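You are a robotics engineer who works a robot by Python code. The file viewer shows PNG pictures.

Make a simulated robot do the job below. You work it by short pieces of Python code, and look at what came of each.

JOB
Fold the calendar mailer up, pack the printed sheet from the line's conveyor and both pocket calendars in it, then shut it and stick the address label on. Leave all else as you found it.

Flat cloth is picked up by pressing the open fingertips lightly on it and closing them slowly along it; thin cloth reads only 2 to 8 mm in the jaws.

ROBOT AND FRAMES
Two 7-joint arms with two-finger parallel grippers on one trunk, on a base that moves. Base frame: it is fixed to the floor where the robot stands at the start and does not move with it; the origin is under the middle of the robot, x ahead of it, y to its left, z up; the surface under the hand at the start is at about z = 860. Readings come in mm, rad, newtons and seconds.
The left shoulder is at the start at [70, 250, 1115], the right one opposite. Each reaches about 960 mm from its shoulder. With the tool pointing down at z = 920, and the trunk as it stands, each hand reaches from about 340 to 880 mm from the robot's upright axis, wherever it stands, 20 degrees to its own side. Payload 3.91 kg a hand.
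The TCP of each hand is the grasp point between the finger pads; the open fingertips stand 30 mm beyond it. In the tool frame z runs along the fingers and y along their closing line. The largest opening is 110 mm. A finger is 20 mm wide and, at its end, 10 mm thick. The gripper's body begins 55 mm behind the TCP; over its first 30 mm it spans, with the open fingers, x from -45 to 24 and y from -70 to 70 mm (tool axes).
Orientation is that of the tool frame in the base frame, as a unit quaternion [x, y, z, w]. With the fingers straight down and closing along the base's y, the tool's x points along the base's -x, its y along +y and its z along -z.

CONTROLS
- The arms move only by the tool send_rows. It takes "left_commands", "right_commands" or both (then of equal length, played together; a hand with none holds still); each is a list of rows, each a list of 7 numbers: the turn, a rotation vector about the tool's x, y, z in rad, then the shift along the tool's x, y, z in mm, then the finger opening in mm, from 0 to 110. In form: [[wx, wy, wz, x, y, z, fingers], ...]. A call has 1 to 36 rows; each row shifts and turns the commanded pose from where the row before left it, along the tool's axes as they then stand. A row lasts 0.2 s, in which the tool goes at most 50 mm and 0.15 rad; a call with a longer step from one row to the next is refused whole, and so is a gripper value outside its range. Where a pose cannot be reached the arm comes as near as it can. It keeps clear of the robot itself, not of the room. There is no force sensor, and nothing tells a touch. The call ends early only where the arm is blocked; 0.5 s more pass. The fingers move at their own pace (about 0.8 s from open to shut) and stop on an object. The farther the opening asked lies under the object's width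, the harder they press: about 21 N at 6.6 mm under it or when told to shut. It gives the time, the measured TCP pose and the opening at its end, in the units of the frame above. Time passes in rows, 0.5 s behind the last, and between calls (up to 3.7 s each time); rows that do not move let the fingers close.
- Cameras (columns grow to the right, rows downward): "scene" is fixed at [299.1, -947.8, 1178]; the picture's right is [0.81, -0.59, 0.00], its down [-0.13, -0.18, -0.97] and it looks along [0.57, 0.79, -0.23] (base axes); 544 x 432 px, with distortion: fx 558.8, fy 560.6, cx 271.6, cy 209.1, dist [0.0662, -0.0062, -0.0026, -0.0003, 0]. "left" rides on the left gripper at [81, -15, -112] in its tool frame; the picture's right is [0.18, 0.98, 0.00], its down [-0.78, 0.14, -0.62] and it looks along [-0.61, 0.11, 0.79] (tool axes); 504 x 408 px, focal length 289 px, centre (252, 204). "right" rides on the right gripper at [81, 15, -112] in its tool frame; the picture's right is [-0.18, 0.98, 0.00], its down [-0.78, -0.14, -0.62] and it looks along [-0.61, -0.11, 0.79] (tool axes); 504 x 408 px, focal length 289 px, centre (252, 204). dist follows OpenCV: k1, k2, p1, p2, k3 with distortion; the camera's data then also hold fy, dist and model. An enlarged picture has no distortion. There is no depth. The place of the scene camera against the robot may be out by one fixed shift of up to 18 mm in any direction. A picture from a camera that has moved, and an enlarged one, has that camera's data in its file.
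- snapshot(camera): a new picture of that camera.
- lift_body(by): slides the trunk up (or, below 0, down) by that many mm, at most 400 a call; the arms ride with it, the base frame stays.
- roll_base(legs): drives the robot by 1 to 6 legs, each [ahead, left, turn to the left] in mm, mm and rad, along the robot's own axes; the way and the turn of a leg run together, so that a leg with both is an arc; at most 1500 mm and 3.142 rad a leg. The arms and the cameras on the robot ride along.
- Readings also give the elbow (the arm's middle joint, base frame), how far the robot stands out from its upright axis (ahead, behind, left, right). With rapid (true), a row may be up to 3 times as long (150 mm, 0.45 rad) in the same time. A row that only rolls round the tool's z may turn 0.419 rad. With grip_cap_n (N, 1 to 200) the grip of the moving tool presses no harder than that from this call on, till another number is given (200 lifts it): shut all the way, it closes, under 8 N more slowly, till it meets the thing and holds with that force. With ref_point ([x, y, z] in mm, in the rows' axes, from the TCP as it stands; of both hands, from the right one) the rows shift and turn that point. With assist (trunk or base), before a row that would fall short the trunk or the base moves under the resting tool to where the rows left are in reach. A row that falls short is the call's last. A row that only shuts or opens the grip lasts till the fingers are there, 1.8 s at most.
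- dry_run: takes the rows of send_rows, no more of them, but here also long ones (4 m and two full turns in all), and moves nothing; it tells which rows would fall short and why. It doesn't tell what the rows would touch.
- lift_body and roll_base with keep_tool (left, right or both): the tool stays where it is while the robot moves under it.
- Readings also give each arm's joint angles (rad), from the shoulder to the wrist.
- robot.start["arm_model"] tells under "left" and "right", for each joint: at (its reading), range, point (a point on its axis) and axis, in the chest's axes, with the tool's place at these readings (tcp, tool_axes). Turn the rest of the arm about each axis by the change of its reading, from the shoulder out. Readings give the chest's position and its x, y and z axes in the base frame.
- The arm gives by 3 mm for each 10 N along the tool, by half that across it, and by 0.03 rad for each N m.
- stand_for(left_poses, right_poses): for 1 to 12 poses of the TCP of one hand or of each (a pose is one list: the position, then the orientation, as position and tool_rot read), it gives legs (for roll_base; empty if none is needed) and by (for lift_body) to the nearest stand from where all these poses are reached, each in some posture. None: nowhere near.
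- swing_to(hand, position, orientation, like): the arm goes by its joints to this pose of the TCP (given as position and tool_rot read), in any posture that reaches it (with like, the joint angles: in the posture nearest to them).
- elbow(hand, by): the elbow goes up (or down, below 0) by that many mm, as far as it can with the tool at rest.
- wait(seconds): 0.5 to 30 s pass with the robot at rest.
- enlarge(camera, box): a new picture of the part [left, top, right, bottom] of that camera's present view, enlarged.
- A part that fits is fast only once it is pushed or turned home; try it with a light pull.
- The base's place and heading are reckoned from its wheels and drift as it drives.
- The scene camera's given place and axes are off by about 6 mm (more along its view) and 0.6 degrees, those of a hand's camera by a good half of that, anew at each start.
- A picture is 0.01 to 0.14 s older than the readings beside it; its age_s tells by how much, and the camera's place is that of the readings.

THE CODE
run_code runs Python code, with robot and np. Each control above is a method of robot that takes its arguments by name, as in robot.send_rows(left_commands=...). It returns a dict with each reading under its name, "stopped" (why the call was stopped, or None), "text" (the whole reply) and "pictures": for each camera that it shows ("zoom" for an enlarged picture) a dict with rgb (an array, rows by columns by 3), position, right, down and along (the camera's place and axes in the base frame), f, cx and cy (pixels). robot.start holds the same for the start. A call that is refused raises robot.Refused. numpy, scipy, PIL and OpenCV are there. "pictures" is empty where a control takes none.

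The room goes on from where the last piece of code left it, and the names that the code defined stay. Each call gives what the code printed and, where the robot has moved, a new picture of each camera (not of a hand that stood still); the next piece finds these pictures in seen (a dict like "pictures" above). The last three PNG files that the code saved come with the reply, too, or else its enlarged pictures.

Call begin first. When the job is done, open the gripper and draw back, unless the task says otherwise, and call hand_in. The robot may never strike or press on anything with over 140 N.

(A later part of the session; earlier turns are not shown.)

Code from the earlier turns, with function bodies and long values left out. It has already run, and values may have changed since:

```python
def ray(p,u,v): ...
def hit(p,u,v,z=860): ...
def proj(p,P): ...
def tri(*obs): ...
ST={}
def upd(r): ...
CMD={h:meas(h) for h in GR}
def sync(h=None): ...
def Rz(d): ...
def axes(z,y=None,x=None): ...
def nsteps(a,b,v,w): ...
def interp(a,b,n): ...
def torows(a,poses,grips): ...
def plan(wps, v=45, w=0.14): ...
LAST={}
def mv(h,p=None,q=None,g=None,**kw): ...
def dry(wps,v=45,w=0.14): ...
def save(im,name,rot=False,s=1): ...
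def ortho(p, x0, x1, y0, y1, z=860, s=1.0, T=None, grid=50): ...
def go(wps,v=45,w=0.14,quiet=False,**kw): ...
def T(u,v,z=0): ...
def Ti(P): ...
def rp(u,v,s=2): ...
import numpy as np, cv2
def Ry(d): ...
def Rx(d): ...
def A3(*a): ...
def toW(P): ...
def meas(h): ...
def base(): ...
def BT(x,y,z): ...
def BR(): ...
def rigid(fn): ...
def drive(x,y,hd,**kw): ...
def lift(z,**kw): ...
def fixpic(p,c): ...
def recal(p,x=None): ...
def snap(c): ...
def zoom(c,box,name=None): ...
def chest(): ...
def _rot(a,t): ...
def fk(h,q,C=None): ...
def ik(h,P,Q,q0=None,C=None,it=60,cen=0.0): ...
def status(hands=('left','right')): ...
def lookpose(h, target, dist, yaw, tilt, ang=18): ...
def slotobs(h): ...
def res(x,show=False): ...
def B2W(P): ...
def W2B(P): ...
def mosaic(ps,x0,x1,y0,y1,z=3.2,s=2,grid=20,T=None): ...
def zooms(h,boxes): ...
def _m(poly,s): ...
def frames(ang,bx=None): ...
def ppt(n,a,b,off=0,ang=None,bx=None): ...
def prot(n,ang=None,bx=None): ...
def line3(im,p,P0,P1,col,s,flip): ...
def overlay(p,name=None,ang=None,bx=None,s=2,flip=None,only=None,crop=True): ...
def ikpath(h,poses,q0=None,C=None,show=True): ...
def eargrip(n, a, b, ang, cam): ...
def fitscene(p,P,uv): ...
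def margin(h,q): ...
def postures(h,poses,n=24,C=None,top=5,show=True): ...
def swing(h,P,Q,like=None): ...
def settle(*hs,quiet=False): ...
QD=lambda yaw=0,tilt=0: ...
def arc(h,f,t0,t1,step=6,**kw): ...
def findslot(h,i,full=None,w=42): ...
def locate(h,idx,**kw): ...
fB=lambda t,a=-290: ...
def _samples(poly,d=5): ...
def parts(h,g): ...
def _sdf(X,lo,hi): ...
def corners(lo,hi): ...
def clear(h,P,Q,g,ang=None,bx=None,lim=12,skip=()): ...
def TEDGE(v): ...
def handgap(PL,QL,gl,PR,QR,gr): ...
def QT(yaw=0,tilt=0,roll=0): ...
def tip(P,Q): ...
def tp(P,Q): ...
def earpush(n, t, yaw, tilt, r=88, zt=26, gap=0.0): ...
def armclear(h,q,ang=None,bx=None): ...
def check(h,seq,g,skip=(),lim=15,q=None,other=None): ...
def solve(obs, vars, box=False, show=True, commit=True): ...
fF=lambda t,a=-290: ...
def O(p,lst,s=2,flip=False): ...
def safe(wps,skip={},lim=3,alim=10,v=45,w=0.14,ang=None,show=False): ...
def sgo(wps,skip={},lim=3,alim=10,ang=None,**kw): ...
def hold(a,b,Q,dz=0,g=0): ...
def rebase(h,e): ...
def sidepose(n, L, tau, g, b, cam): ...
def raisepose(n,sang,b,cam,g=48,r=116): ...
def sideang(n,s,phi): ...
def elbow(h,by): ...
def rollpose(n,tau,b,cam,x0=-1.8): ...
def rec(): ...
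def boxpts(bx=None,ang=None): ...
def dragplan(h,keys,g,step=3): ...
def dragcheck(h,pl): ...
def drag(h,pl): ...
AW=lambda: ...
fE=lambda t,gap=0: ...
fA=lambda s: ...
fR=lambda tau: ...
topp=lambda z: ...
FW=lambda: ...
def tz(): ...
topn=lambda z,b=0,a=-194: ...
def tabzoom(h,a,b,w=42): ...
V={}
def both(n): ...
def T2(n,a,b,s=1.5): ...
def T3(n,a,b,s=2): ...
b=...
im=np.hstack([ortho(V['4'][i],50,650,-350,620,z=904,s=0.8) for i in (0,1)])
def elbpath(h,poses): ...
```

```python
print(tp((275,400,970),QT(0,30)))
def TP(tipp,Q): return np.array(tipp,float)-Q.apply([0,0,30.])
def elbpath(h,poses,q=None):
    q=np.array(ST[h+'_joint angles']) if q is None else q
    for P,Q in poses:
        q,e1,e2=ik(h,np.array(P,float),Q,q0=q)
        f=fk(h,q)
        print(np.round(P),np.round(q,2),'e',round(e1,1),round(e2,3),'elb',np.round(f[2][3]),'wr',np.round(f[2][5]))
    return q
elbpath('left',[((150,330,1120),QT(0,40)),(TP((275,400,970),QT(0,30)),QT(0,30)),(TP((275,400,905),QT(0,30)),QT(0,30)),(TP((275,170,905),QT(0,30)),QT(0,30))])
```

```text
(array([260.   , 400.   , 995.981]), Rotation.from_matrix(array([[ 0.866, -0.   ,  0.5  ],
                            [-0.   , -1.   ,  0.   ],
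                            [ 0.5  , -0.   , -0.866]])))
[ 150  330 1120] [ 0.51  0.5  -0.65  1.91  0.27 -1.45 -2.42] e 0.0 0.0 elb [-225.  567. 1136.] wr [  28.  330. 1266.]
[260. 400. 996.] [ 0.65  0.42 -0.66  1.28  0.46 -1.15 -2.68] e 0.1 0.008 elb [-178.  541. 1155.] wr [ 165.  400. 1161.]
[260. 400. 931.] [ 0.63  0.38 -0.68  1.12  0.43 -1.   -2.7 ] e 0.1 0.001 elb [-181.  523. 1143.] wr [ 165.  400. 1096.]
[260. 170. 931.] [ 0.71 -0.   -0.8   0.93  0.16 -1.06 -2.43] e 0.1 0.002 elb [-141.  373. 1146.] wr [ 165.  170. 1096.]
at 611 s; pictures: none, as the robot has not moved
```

```python
Q=QT(0,30)
go([{'left':((170,350,1120),QT(0,40),110)},{'left':(TP((290,420,985),Q),Q,110)}])
c1=snap('left')
go([{'left':(TP((290,290,985),Q),Q,110)}])
c2=snap('left')
go([{'left':(TP((290,160,985),Q),Q,110)}])
c3=snap('left')
def matchz(p1,p2,x0,x1,y0,y1,zs):
    out=[]
    for z in zs:
        a=ortho(p1,x0,x1,y0,y1,z=z,s=1.5,grid=0).astype(float)[...,1];b_=ortho(p2,x0,x1,y0,y1,z=z,s=1.5,grid=0).astype(float)[...,1]
        out.append(np.corrcoef(a.ravel(),b_.ravel())[0,1])
    return np.array(out)
zs=np.arange(890,920,0.5)
for a,b_,y0,y1 in [(c1,c2,300,410),(c2,c3,180,270)]:
    o=matchz(a,b_,315,400,y0,y1,zs);print(zs[o.argmax()],o.max())
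save(np.hstack([c1['rgb'],c2['rgb'],c3['rgb']]),'a.png')
```

```text
left pos [ 274.6  420.7 1011.3] err [-0.4  0.7  0.3] rerr [ 0.1  0.  -0.1] gap 109.9 q [ 0.68  0.44 -0.64  1.26  0.49 -1.16 -2.72] elb [-174.  547. 1164.]
left pos [ 274.6  289.6 1012.6] err [-0.4 -0.4  1.6] rerr [ 0.1  0.  -0.1] gap 109.9 q [ 0.72  0.25 -0.73  1.24  0.34 -1.24 -2.56] elb [-144.  473. 1155.]
left pos [ 274.6  158.8 1012. ] err [-0.4 -1.2  1. ] rerr [ 0.1  0.  -0.1] gap 109.9 q [ 0.78  0.02 -0.8   1.08  0.21 -1.25 -2.43] elb [-121.  380. 1163.]
903.5 0.9232927641506093
906.5 0.9657233024927186
at 616 s; pictures: scene, left, a.png
```

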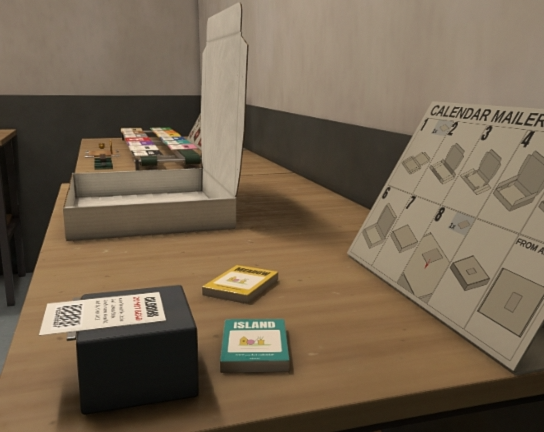

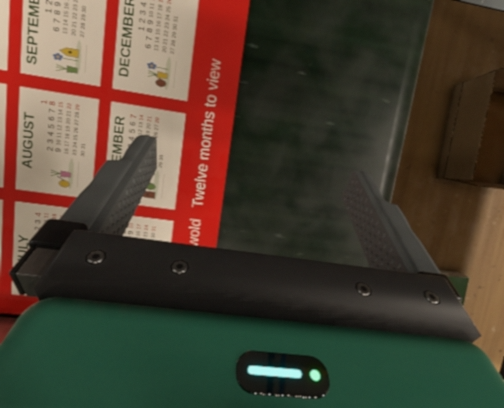

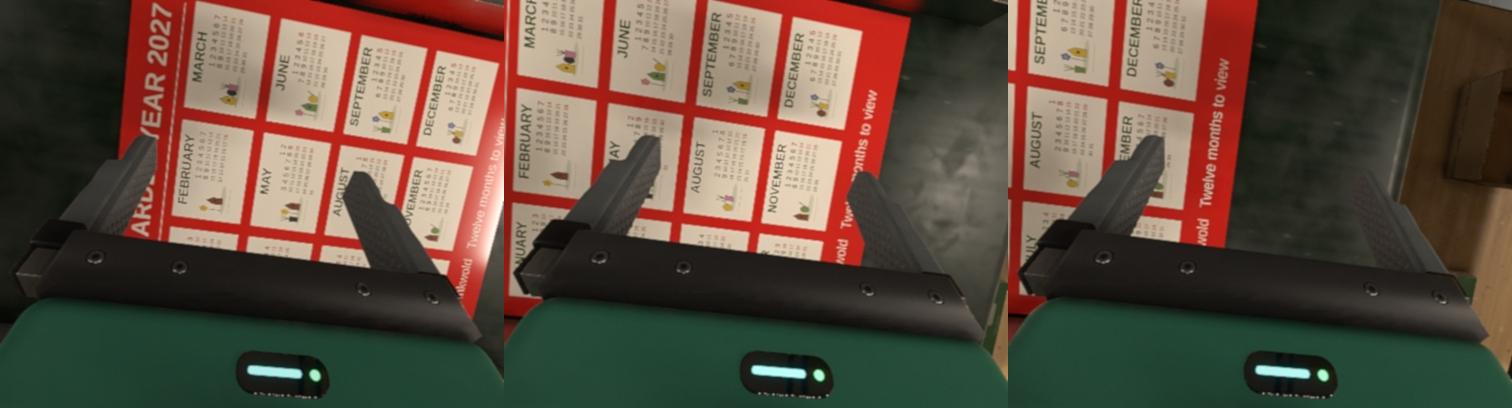

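```python
Q=QT(0,30)
go([{'left':(TP((277,410,950),Q),Q,0)},{'left':(TP((277,410,922),Q),Q,0),'v':15}])
for z in (917,914,911,909,907,905):
    go([{'left':(TP((277,410,z),Q),Q,0),'v':4}],quiet=True)
    m=meas('left');e=m[0]-CMD['left'][0]
    print(z,np.round(e,1),'tipz',round((m[0]+m[1].apply([0,0,30]))[2],1))
    if e[2]>3.5: break
```

```text
left pos [262.1 407.7 949.6] err [ 0.1 -2.3  1.6] rerr [ 0.1 -0.5 -0.1] gap 0.0 q [ 0.62  0.41 -0.67  1.18  0.44 -1.04 -2.7 ] elb [-185.  535. 1146.]
917 [ 0.2 -0.8  1.2] tipz 918.3
914 [ 0.7 -1.5  1.3] tipz 915.4
911 [-0.5 -1.2  1.7] tipz 912.8
909 [-0.7 -0.6  1.8] tipz 910.9
907 [ 0.4 -0.2  1.3] tipz 908.4
905 [-0.3 -1.9  3.3] tipz 908.4
at 622 s; pictures: scene, left
```

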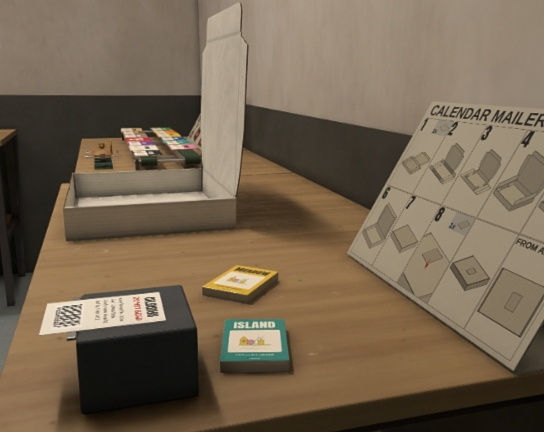

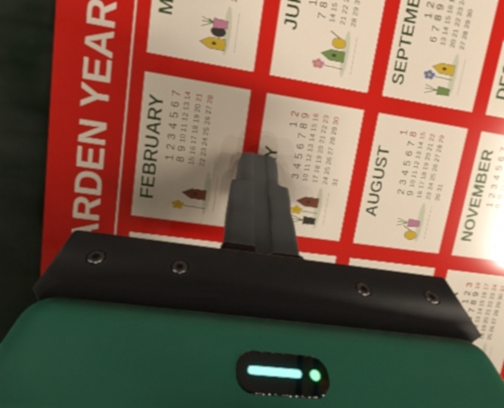

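```python
a0=snap('left');r0=snap('right')
go([{'left':(TP((277,410,904.5),Q),Q,0),'v':4},{'left':(TP((277,380,904.5),Q),Q,0),'v':4}])
a1=snap('left');r1=snap('right')
save(np.vstack([np.hstack([a0['rgb'],a1['rgb']]),np.hstack([r0['rgb'],r1['rgb']])]),'a.png',s=1.3)
```

```text
left pos [262.5 379.4 933.9] err [ 0.5 -0.6  3.4] rerr [ 0.2 -0.6  0. ] gap 0.0 q [ 0.63  0.36 -0.7   1.15  0.39 -1.02 -2.65] elb [-179.  516. 1144.]
at 624 s; pictures: scene, left, a.png
```

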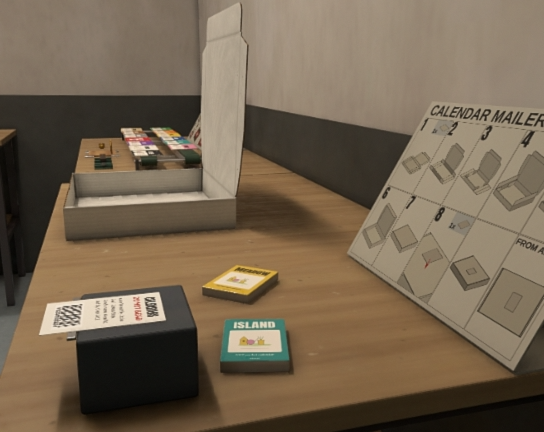

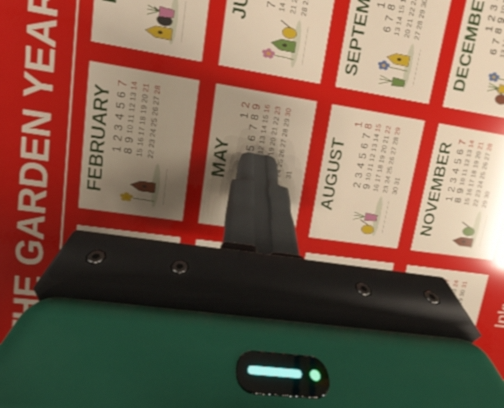

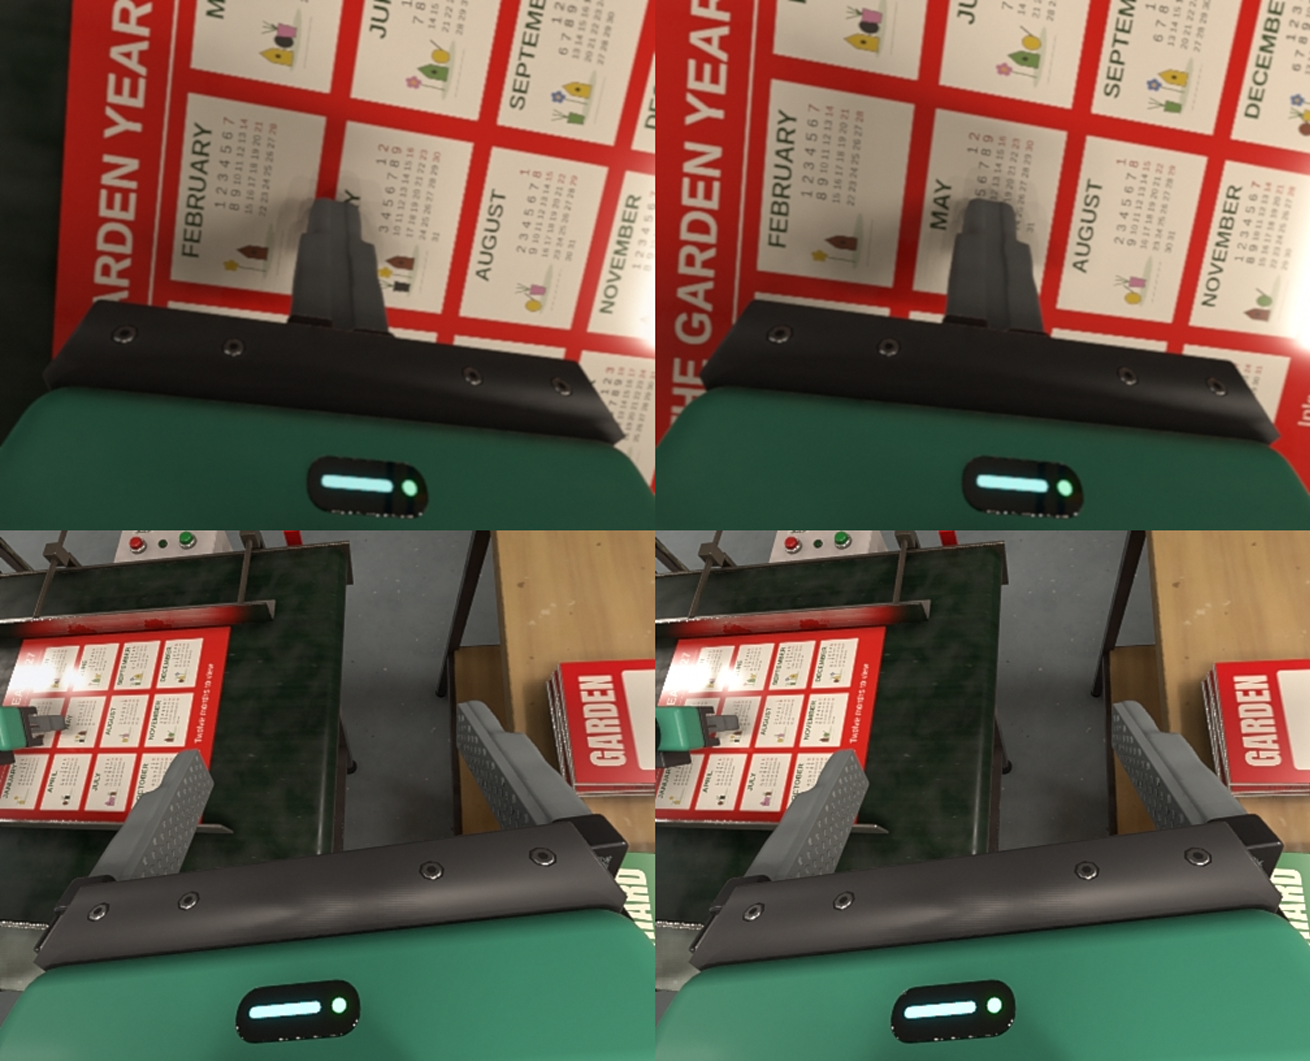

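```python
def tipz(h):
    m=meas(h);return m[0]+m[1].apply([0,0,30])
for z in (903,901.5,900):
    go([{'left':(TP((277,380,z),Q),Q,0),'v':4}],quiet=True)
    m=meas('left');e=m[0]-CMD['left'][0]
    print(z,np.round(e,1),'tip',np.round(tipz('left'),1))
a0=snap('left');r0=snap('right')
go([{'left':(TP((277,365,900),Q),Q,0),'v':3}])
a1=snap('left');r1=snap('right')
save(np.vstack([np.hstack([a0['rgb'],a1['rgb']]),np.hstack([r0['rgb'],r1['rgb']])]),'a.png',s=1.3)
```

```text
903 [ 0.6 -0.6  4.8] tip [277.9 379.5 908. ]
901.5 [ 0.6 -0.5  6.3] tip [277.9 379.6 908. ]
900 [ 0.7 -0.4  7.8] tip [277.8 379.6 907.9]
left pos [261.7 368.2 935. ] err [-0.3  3.2  9. ] rerr [ 0.5 -0.5  0.3] gap 0.0 q [ 0.63  0.33 -0.69  1.14  0.36 -1.03 -2.64] elb [-177.  504. 1139.]
at 627 s; pictures: scene, left, a.png
```

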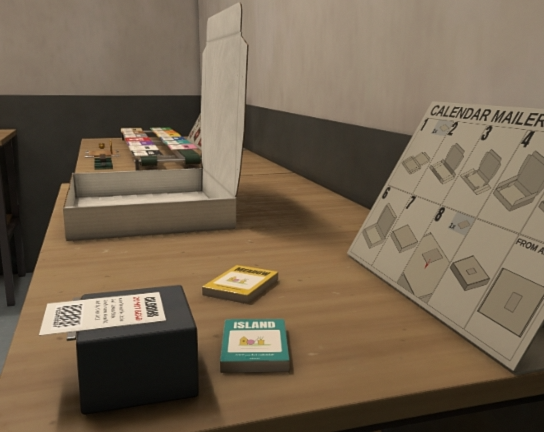

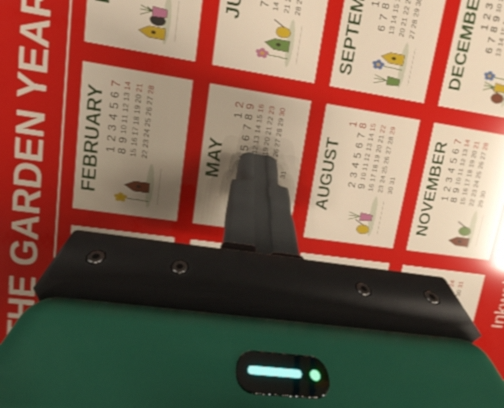

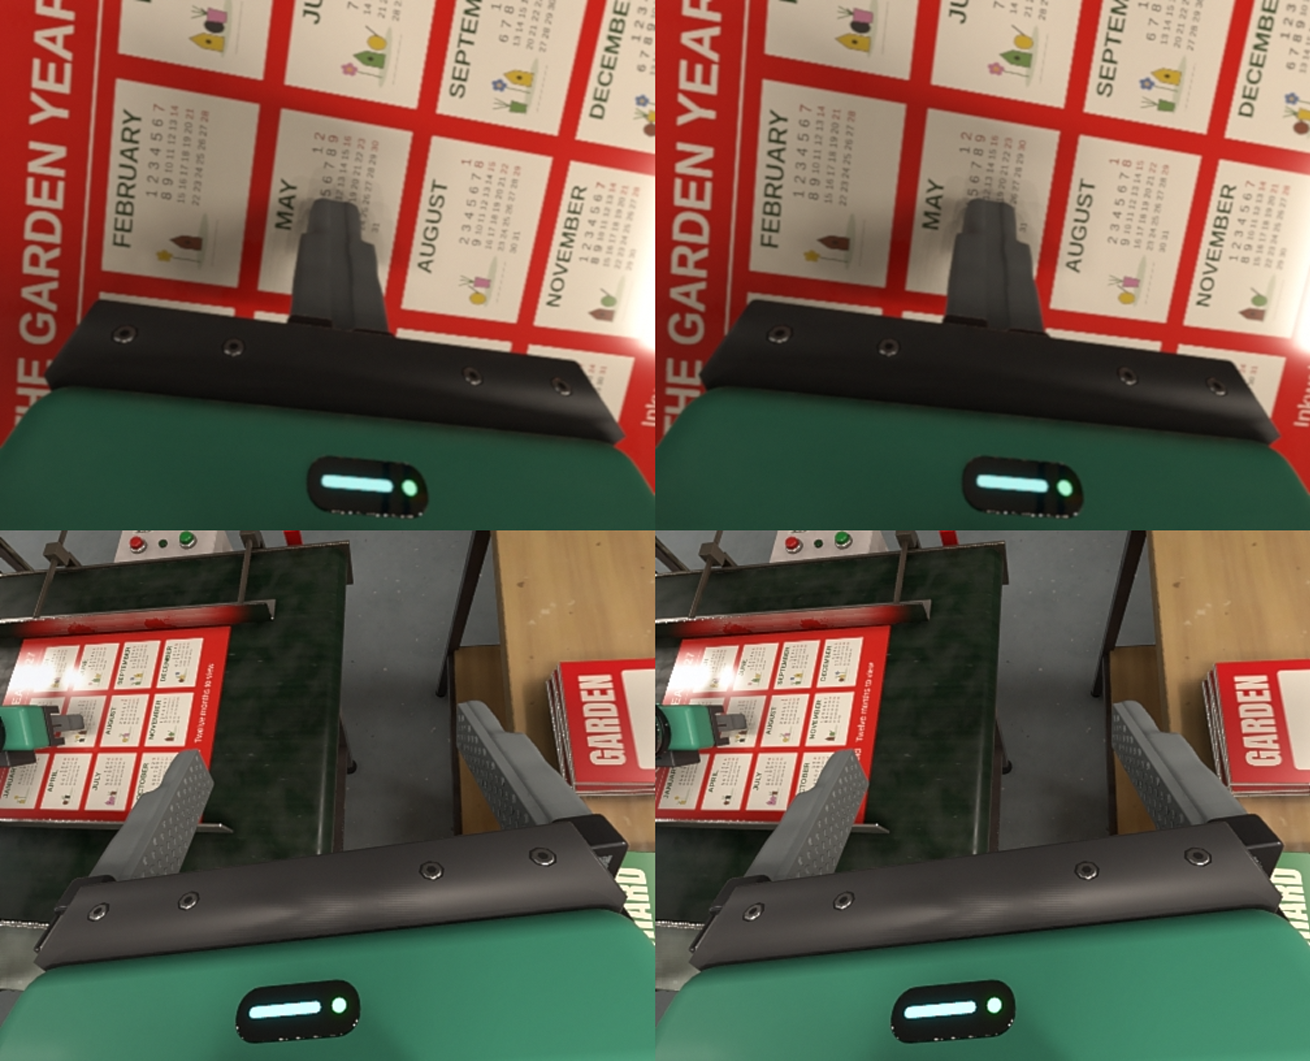

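```python
def shift(p1,p2,x0,x1,y0,y1,z=903.5,s=2):
    a=ortho(p1,x0,x1,y0,y1,z=z,s=s,grid=0).astype('f4')[...,1];b_=ortho(p2,x0-40,x1+40,y0-40,y1+40,z=z,s=s,grid=0).astype('f4')[...,1]
    r=cv2.matchTemplate(b_,a,cv2.TM_CCOEFF_NORMED);i,j=np.unravel_index(r.argmax(),r.shape)
    return (40-i/s,40-j/s,round(float(r.max()),2))
print(shift(a0,a1,310,370,300,430),shift(r0,r1,250,420,150,300),shift(c1,a0,310,370,330,430),shift(V['4'][1],r0,250,420,150,300),shift(V['4'][1],r1,250,420,150,300))
```

```text
(np.float64(-1.0), np.float64(-6.5), 0.99) (np.float64(-0.5), np.float64(-8.0), 0.99) (np.float64(0.5), np.float64(1.0), 0.88) (np.float64(2.5), np.float64(-1.5), 0.99) (np.float64(2.0), np.float64(-9.0), 1.0)
at 627 s; pictures: none, as the robot has not moved
```

```python
a0,r0=a1,r1
go([{'left':(TP((277,330,900),Q),Q,0),'v':3}])
a1=snap('left');r1=snap('right')
print(shift(a0,a1,310,370,300,400),shift(r0,r1,250,420,150,280))
save(np.vstack([np.hstack([a0['rgb'],a1['rgb']]),np.hstack([r0['rgb'],r1['rgb']])]),'a.png',s=1.3)
```

```text
left pos [263.3 333.9 933.9] err [1.3 3.9 7.9] rerr [ 0.5 -0.4  0.4] gap 0.0 q [ 0.64  0.28 -0.72  1.13  0.32 -1.05 -2.6 ] elb [-170.  488. 1137.]
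(np.float64(1.0), np.float64(-32.5), 0.96) (np.float64(1.5), np.float64(-32.5), 0.99)
at 630 s; pictures: scene, left, a.png
```

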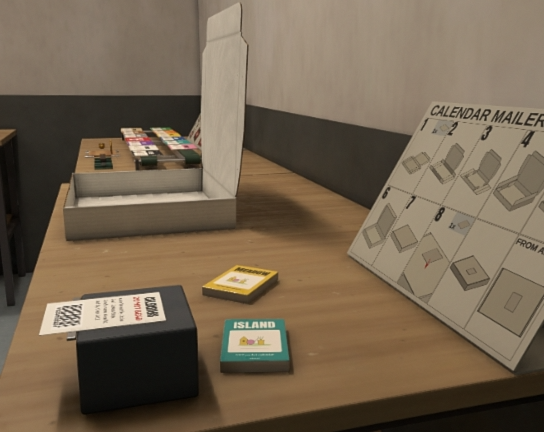

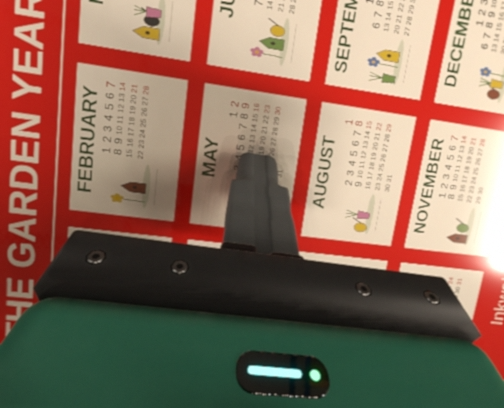

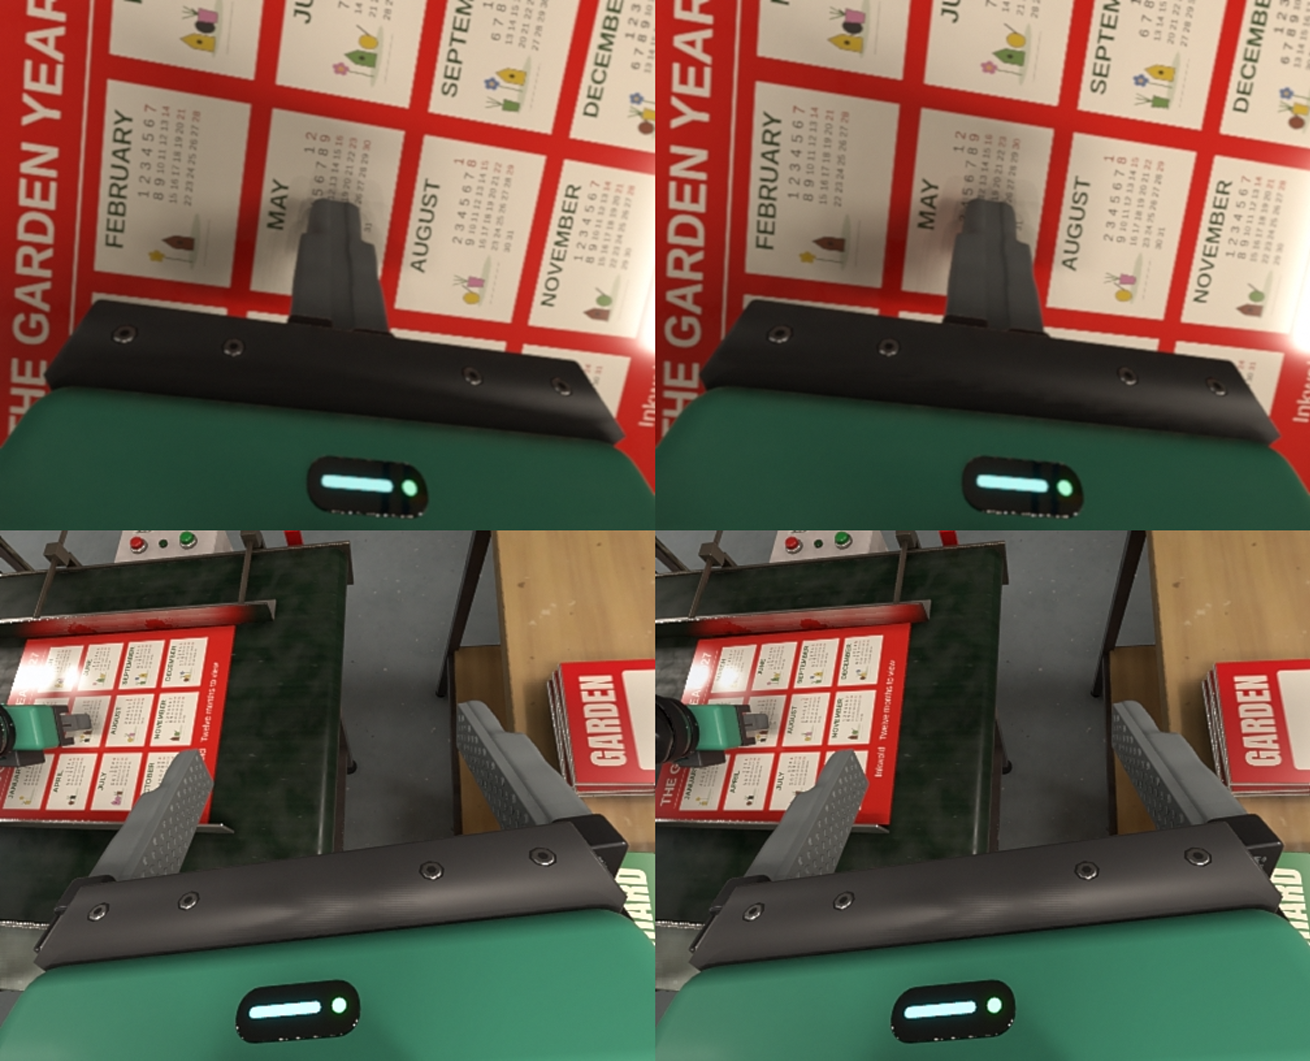

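```python
go([{'left':(TP((276,215,900),Q),Q,0),'v':5}])
r1=snap('right')
save(ortho(r1,50,650,-350,520,z=903.5,s=1.2),'o.png')
```

```text
left pos [263.3 216.9 934. ] err [2.3 1.9 8. ] rerr [ 0.6 -0.5  0.4] gap 0.0 q [ 0.69  0.09 -0.78  1.02  0.18 -1.08 -2.47] elb [-151.  407. 1138.]
at 635 s; pictures: scene, left, o.png
```

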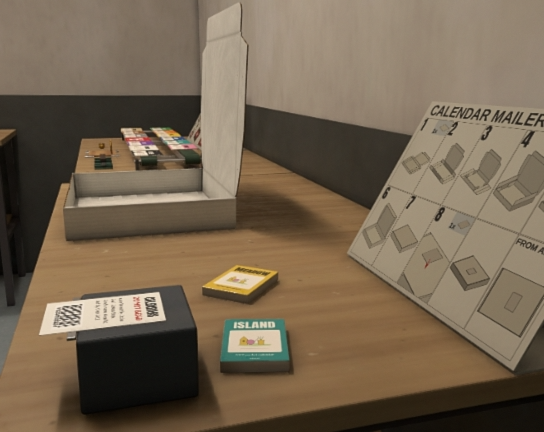

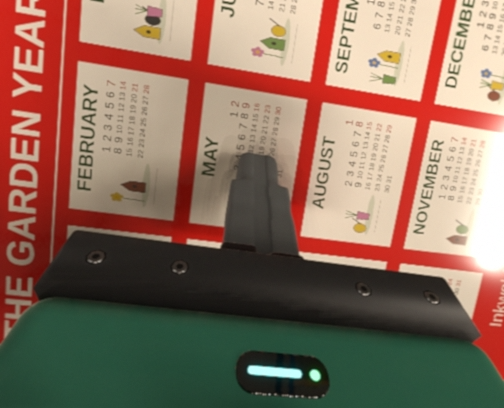

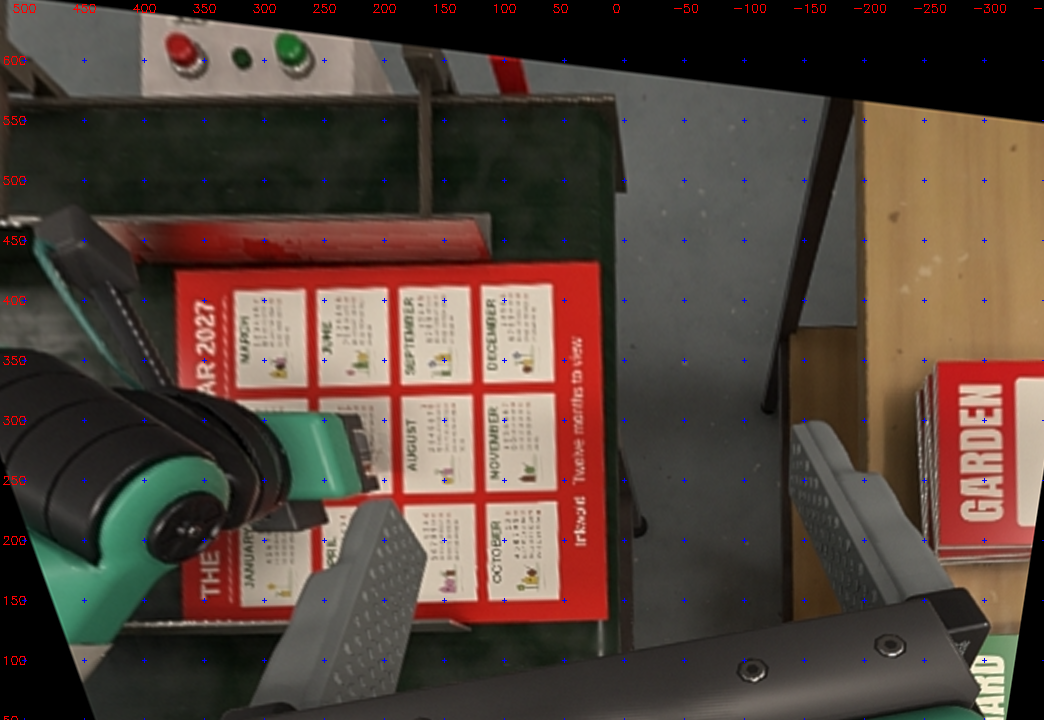

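```python
go([{'left':(TP((275,145,900),Q),Q,0),'v':5}])
r1=snap('right')
save(ortho(r1,50,650,-350,520,z=903.5,s=1.2),'o.png')
Qr=QT(80,65)
qq=elbpath('right',[((150,-80,1130),QT(40,55)),((230,-130,1030),QT(70,62)),((270,-110,960),QT(85,68)),((280,-45,905),QT(90,70))])
```

```text
left pos [261.8 148.8 933.4] err [1.8 3.8 7.4] rerr [ 0.8 -0.5  0.3] gap 0.0 q [ 0.73 -0.04 -0.82  0.9   0.12 -1.07 -2.4 ] elb [-140.  355. 1153.]
[ 150  -80 1130] [ 1.66  0.92 -2.25  1.87  0.   -0.23 -1.55] e 0.0 0.011 elb [-155. -422. 1449.] wr [  31. -180. 1239.]
[ 230 -130 1030] [ 1.16  0.75 -1.75  1.04 -0.2   0.77 -1.87] e 0.0 0.001 elb [-132. -372. 1313.] wr [ 173. -288. 1119.]
[ 270 -110  960] [ 1.02  0.25 -1.68  0.05 -0.16  1.47 -2.12] e 31.3 1.065 elb [ -77. -191. 1232.] wr [ 230. -279. 1045.]
[280 -45 905] [ 0.97  0.16 -1.68  0.05 -0.16  1.44 -2.17] e 70.8 2.306 elb [ -83. -157. 1213.] wr [ 220. -214. 1008.]
at 638 s; pictures: scene, left, o.png
```

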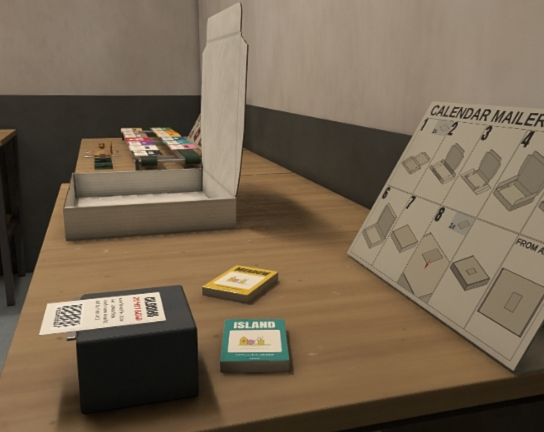

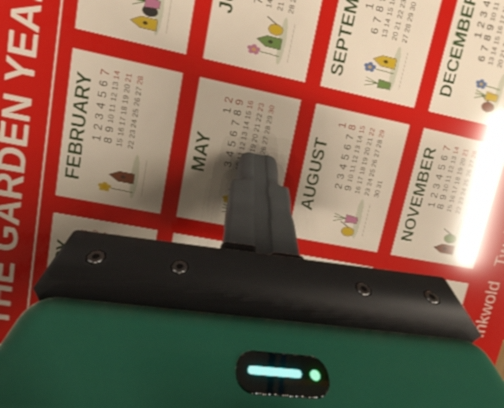

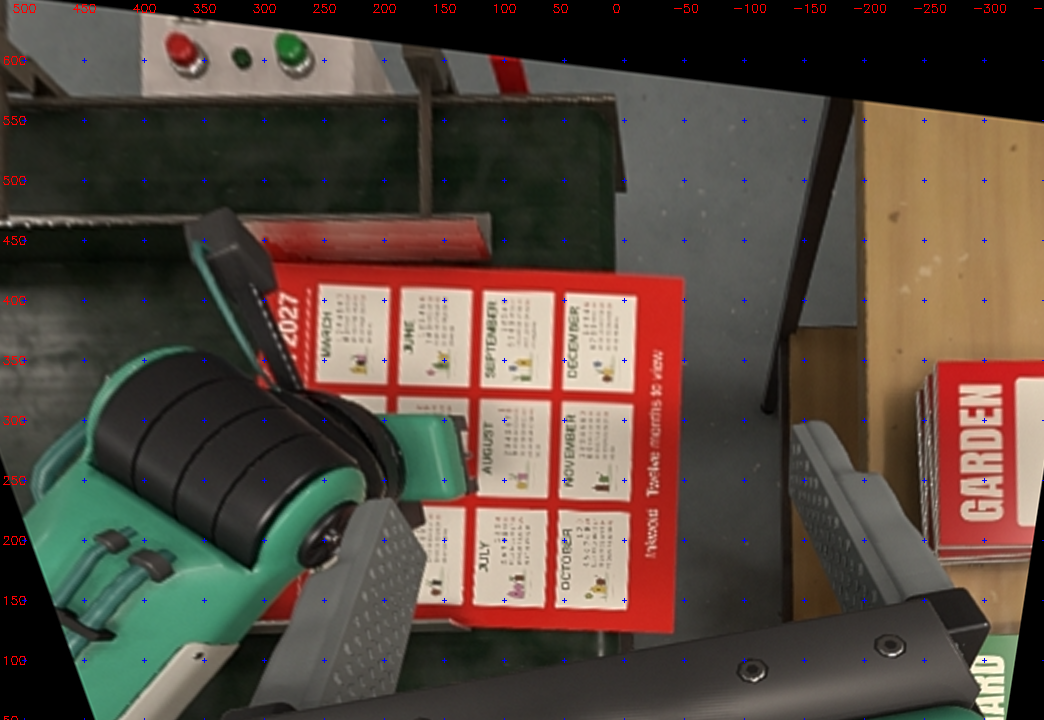

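```python
go([{'left':(TP((275,147,912),Q),Q,0),'v':5},{'left':(TP((250,200,1020),Q),Q,0)},{'left':((150,260,1130),QT(-25,45),110)}])
def PQ(yaw,th,side):
    R=Rx(-th);z=R.apply([np.cos(np.radians(yaw)),np.sin(np.radians(yaw)),0]);n=R.apply([0,0,1.])
    return axes(z,y=n*side)
for side in (1,-1):
    q_=PQ(55,20,side);print(side,np.round(q_.apply([1,0,0]),2))
l=snap('left');r1=snap('right')
save(l,'l.png',s=2);save(ortho(r1,50,650,-350,520,z=903.5,s=1.2),'o.png')
```

```text
left pos [ 149.4  260.1 1130.9] err [-0.6  0.1  0.9] rerr [ 0.  -0.2  0. ] gap 110.0 q [ 0.56  0.52 -0.74  1.92  0.48 -1.21 -2.71] elb [-214.  573. 1147.]
1 [-0.82  0.54 -0.2 ]
-1 [ 0.82 -0.54  0.2 ]
at 641 s; pictures: scene, left, l.png, o.png
```

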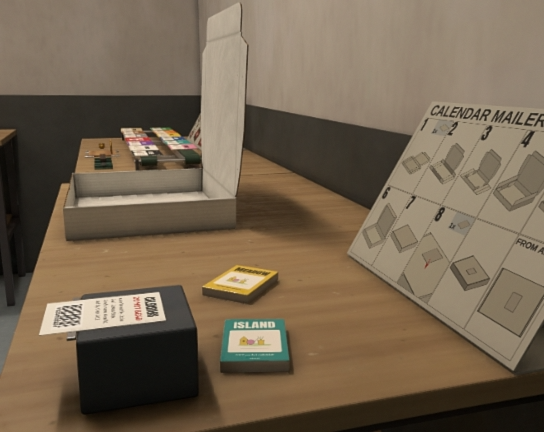

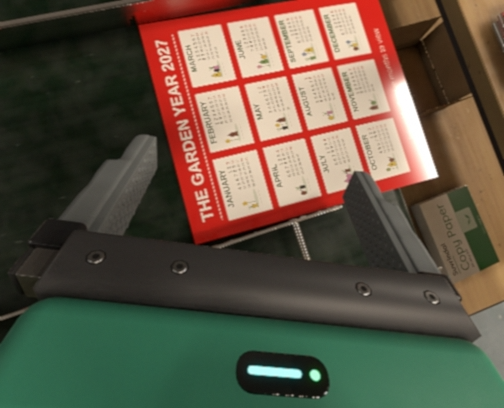

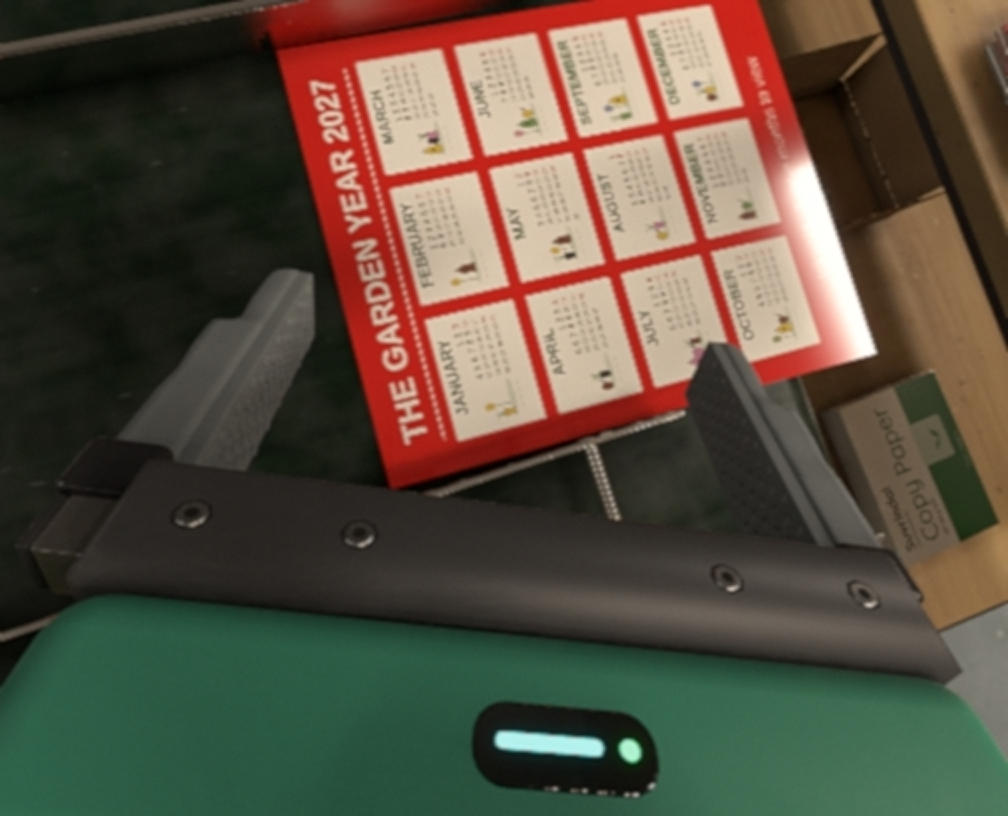

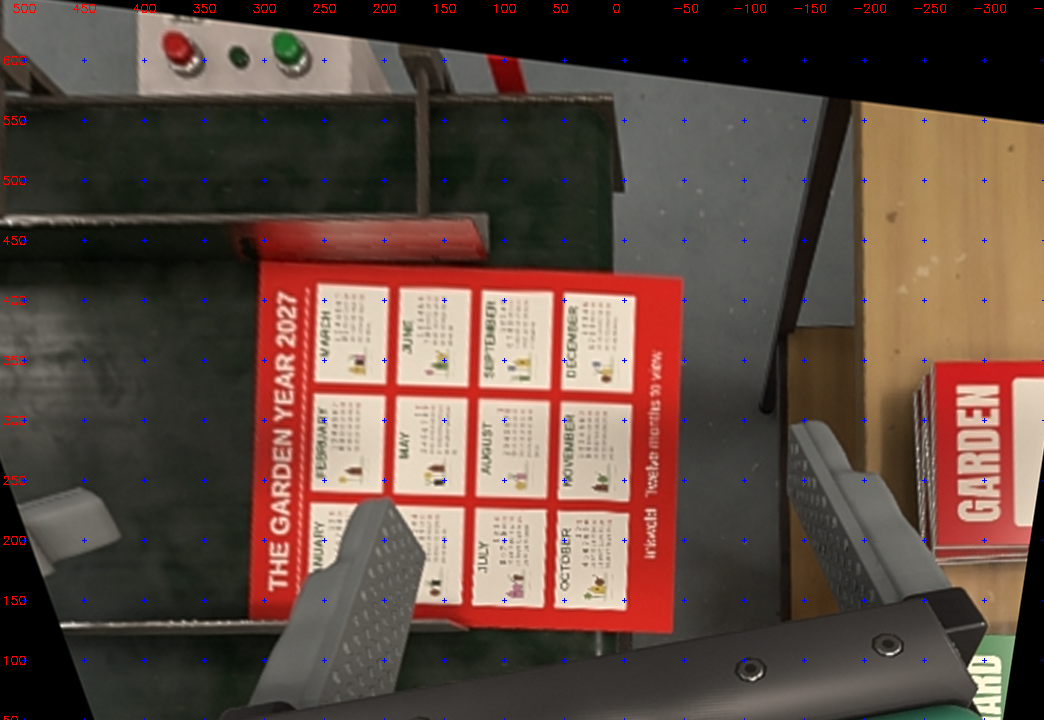

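```python
u_,v_=proj(r1,np.array([124,-39,903.5]))[:2] if np.ndim(proj(r1,np.array([124,-39,903.5])))==1 else proj(r1,np.array([124,-39,903.5]))[0][:2]
print(u_,v_)
print(tri((l,438,177),(r1,u_,v_)))
print(hit(l,438,177,903.5),hit(l,196,243,903.5),hit(l,137,25,903.5))
z1=zoom('left',[170,150,400,280],'z1.png')
z2=zoom('right',[110,40,250,110],'z2.png')
z3=zoom('right',[60,190,300,270],'z3.png')
```

```text
285.98595496373594 237.6573939245764
(array([122.975, -38.863, 905.444]), [0.7, 0.7])
[122.223 -40.342 903.5  ] [137.167 309.901 903.5  ] [433.71  301.723 903.5  ]
at 641 s; pictures: z1.png, z2.png, z3.png
```

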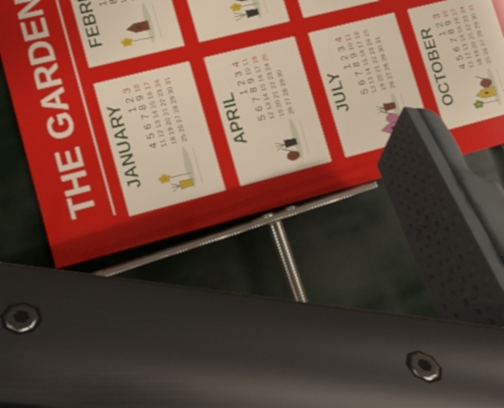

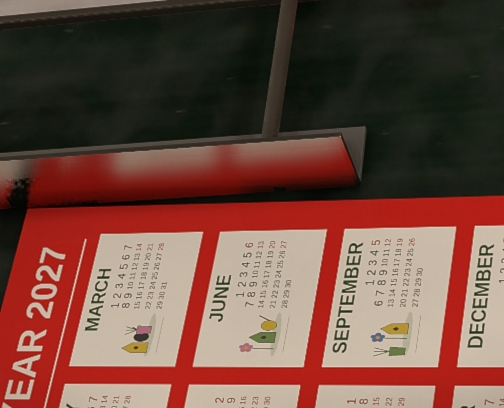

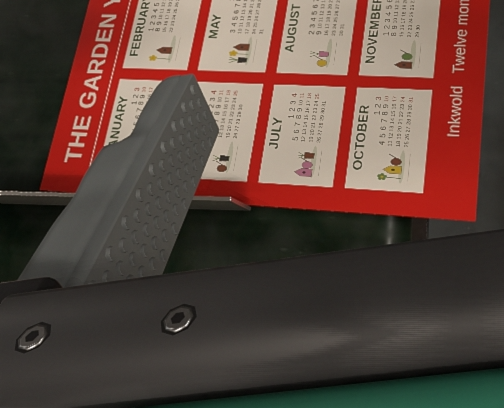

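```python
go([{'left':((170,300,1260),QT(-20,50),110),'right':((130,-60,1290),QT(20,55),110)}])
lift(1275);status()
for side in (1,-1):
    q_=PQ(70,20,side)
    print('side',side)
    postures('right',[(np.array([255,-110,940.]),q_),(np.array([272,-40,904.]),q_),(np.array([272,-20,1030.]),q_),(np.array([150,-60,1120.]),PQ(70,5,side))])
```

```text
left pos [ 168.9  298.  1261.8] err [-1.1 -2.   1.8] rerr [ 0.   0.1 -0. ] gap 110.0 q [ 0.73  0.57 -0.63  2.01  0.58 -1.38 -2.65] elb [-175.  593. 1197.]
right pos [ 130.1  -59.5 1291.8] err [0.1 0.5 1.8] rerr [-0.1 -0.3  0.2] gap 109.9 q [ 2.    0.93 -2.19  2.18  0.56 -0.76 -1.67] elb [-173. -423. 1532.]
base [-485.1  133.1    0.6] chest z 1275.4 None []
left pos [ 167.2  299.  1098.6] err [0. 0. 0.] rerr [0. 0. 0.] gap 110.0 q [ 0.73  0.57 -0.63  2.01  0.58 -1.38 -2.66] elb [-175.  593. 1032.]
right pos [ 129.4  -57.5 1128.1] err [0. 0. 0.] rerr [0. 0. 0.] gap 109.9 q [ 2.    0.93 -2.19  2.18  0.56 -0.77 -1.67] elb [-174. -421. 1371.]
side 1
0.46 elbz 1046 [ 0.87  0.71 -1.03  1.08  2.4  -0.9  -0.12] [ 0.64  0.86 -0.63  1.73  2.25 -0.74  0.38]
0.4 elbz 931 [ 0.65  0.08  0.37  1.08  1.09 -1.6   0.01] [ 0.47  0.12  0.22  1.73  1.44 -1.54  0.62]
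0.27 elbz 1191 [ 1.49  0.67 -2.3   1.08  0.55  0.85  2.36] [ 1.65  1.02 -2.05  1.73  0.49  0.59  2.47]
0.19 elbz 1134 [ 1.15  0.77 -1.58  1.08 -0.2   0.8   2.76] [ 1.45  1.06 -1.78  1.73  0.23  0.55  2.67]
0.14 elbz 1199 [ 1.43  0.7  -2.17  1.08 -2.73 -0.82 -0.71] [ 1.77  0.98 -2.23  1.73 -2.48 -0.64 -0.8 ]
side -1
0.78 elbz 1087 [ 0.99  0.75 -1.27  1.08 -0.51  0.84 -0.22] [ 0.97  1.03 -1.14  1.73 -0.39  0.57  0.02]
0.78 elbz 1032 [ 0.76  0.64 -0.76  1.08 -0.99  0.99 -0.02] [ 0.66  0.88 -0.66  1.73 -0.86  0.72  0.36]
0.37 elbz 1178 [ 1.44  0.69 -2.2   1.08  0.45  0.83 -0.73] [ 1.49  1.05 -1.83  1.73  0.28  0.56 -0.51]
0.18 elbz 1208 [ 1.49  0.66 -2.31  1.08 -2.57 -0.85  2.35] [ 1.83  0.95 -2.31  1.73 -2.4  -0.67  2.29]
at 645 s; pictures: scene, right, left
```

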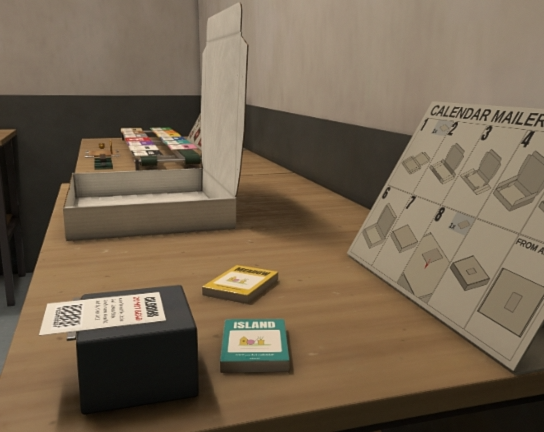

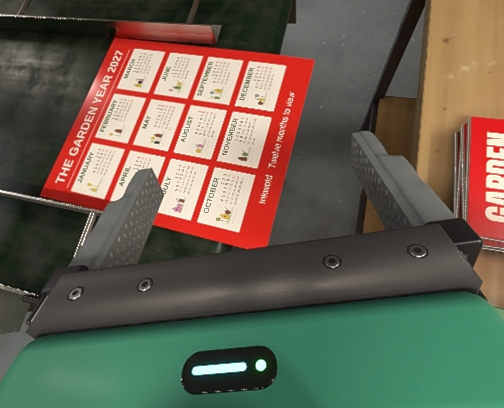

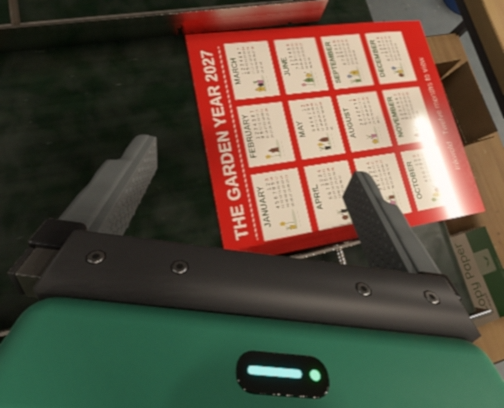

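```python
QP=PQ(70,20,-1)
q,e1,e2=ik('right',np.array([235,-110,1080.]),QP,q0=np.array([0.99,0.85,-1.27,1.4,-0.45,0.7,-0.1]));print(q,e1,e2)
swing('right',(235,-110,1080),QP,like=q)
go([{'right':((250,-105,990),QP,44),'left':((215,230,1085),QT(-60,50),110)}])
l=snap('left');r1=snap('right')
save(l,'l.png',s=2);save(r1,'r.png',s=2)
```

```text
[ 1.202  0.926 -1.35   1.383 -0.556  0.76   0.058] 0.18419777848928656 0.009256492043454807
right pos [ 235.  -109.2 1081.8] err [-0.   0.8  1.8] rerr [-0.1  0.2 -0.3] gap 109.9 q [ 1.21  0.94 -1.35  1.41 -0.57  0.74  0.08] elb [-174. -423. 1190.]
NOTE stopped in row 1 (left hand) the arm was blocked; the commanded pose is now the measured one
STOPPED stopped in row 1 (left hand): the arm was blocked; the commanded pose is now the measured one
left pos [ 168.9  295.1 1096.6] err [-46.1  65.1  11.6] rerr [-0.1 -0.1 39.9] gap 110.0 q [ 0.84  0.67 -0.8   2.01  0.62 -1.29 -2.52] elb [-169.  624. 1072.]
right pos [ 235.7 -109.9 1079.4] err [-14.3  -4.9  89.4] rerr [-0.1  0.2 -0.3] gap 109.9 q [ 1.2   0.94 -1.35  1.41 -0.57  0.74  0.08] elb [-171. -425. 1192.]
Traceback (most recent call last):
  File "code122", line 4, in <module>
    go([{'right':((250,-105,990),QP,44),'left':((215,230,1085),QT(-60,50),110)}])
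    ~~^^^^^^^^^^^^^^^^^^^^^^^^^^^^^^^^^^^^^^^^^^^^^^^^^^^^^^^^^^^^^^^^^^^^^^^^^^^
  File "code11", line 14, in go
    raise RuntimeError('stopped')
RuntimeError: stopped
at 650 s; pictures: scene, right
```

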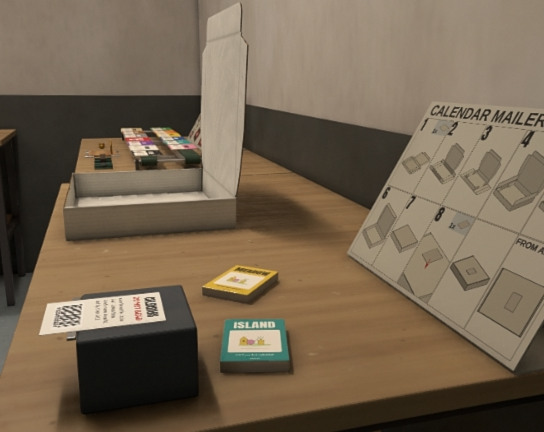

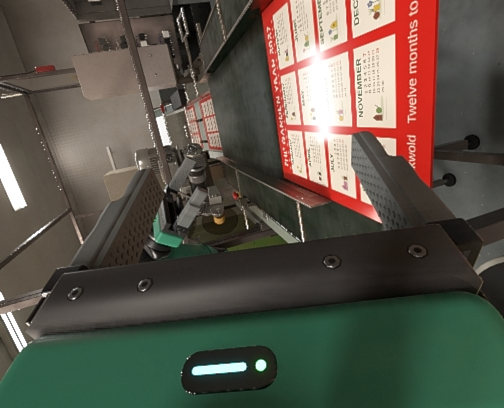

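```python
print(LAST['r']['text'][:900])
elbow('left',-90)
status()
elbpath('left',[((150,260,1100),QT(-10,50)),((140,230,1110),QT(0,50))])
z=zoom('right',[130,120,310,265],'z1.png')
```

```text
clock: 649.6
left_position: [-895.0, 296.2, 1096.6]
left_tool_rot: [0.26, 0.868, 0.122, -0.406]
left_finger_gap: 110.0
left_joint angles: [0.84, 0.672, -0.799, 2.012, 0.623, -1.288, -2.522]
left_elbow: [-642.2, -101.9, 1071.6]
right_position: [-866.8, 705.7, 1079.4]
right_tool_rot: [0.195, 0.79, -0.543, -0.207]
right_finger_gap: 109.9
right_joint angles: [1.203, 0.937, -1.346, 1.408, -0.569, 0.744, 0.075]
right_elbow: [-398.7, 918.3, 1191.5]
left joints allow a turn about the tool's z of: [1.745, -3.142]
right joints allow a turn about the tool's z of: [3.665, -3.316]
trunk travel left (down, up): [-711.0, 229.0]
robot x, y, heading: [-221.4, 303.3, 2.92]
stands out: [773.0, 290.0, 571.0, 637.0]
chest position: [-228.9, 301.9, 1275.4]
chest axes: [[-0.9748, 0.2231, -0.004], [-0.2231, -0.9748, 0.0006], [-0.0038, 0.0014, 1.0]]
stopped in row 1 (left hand): the arm was blocked; the commande
None
left pos [ 168.4  295.8 1096. ] err [-0.5  0.7 -0.6] rerr [ 0.1  0.1 -0.1] gap 110.0 q [ 0.62  0.41 -0.45  2.01  0.49 -1.47 -2.82] elb [-186.  540.  986.]
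left pos [ 168.4  295.8 1096. ] err [-0.5  0.7 -0.6] rerr [ 0.1  0.1 -0.1] gap 110.0 q [ 0.62  0.41 -0.45  2.01  0.49 -1.47 -2.82] elb [-186.  540.  986.]
right pos [ 233.4 -109.9 1080.2] err [-2.3 -0.   0.8] rerr [0. 0. 0.] gap 109.9 q [ 1.2   0.94 -1.35  1.41 -0.57  0.74  0.07] elb [-171. -423. 1189.]
[ 150  260 1100] [ 0.64  0.31 -0.55  2.04  0.25 -1.6  -2.63] e 0.1 0.004 elb [-174.  498.  979.] wr [   7.  285. 1222.]
[ 140  230 1110] [ 0.68  0.2  -0.63  2.03  0.05 -1.75 -2.48] e 0.1 0.007 elb [-157.  456.  980.] wr [  -6.  230. 1232.]
at 651 s; pictures: scene, z1.png
```

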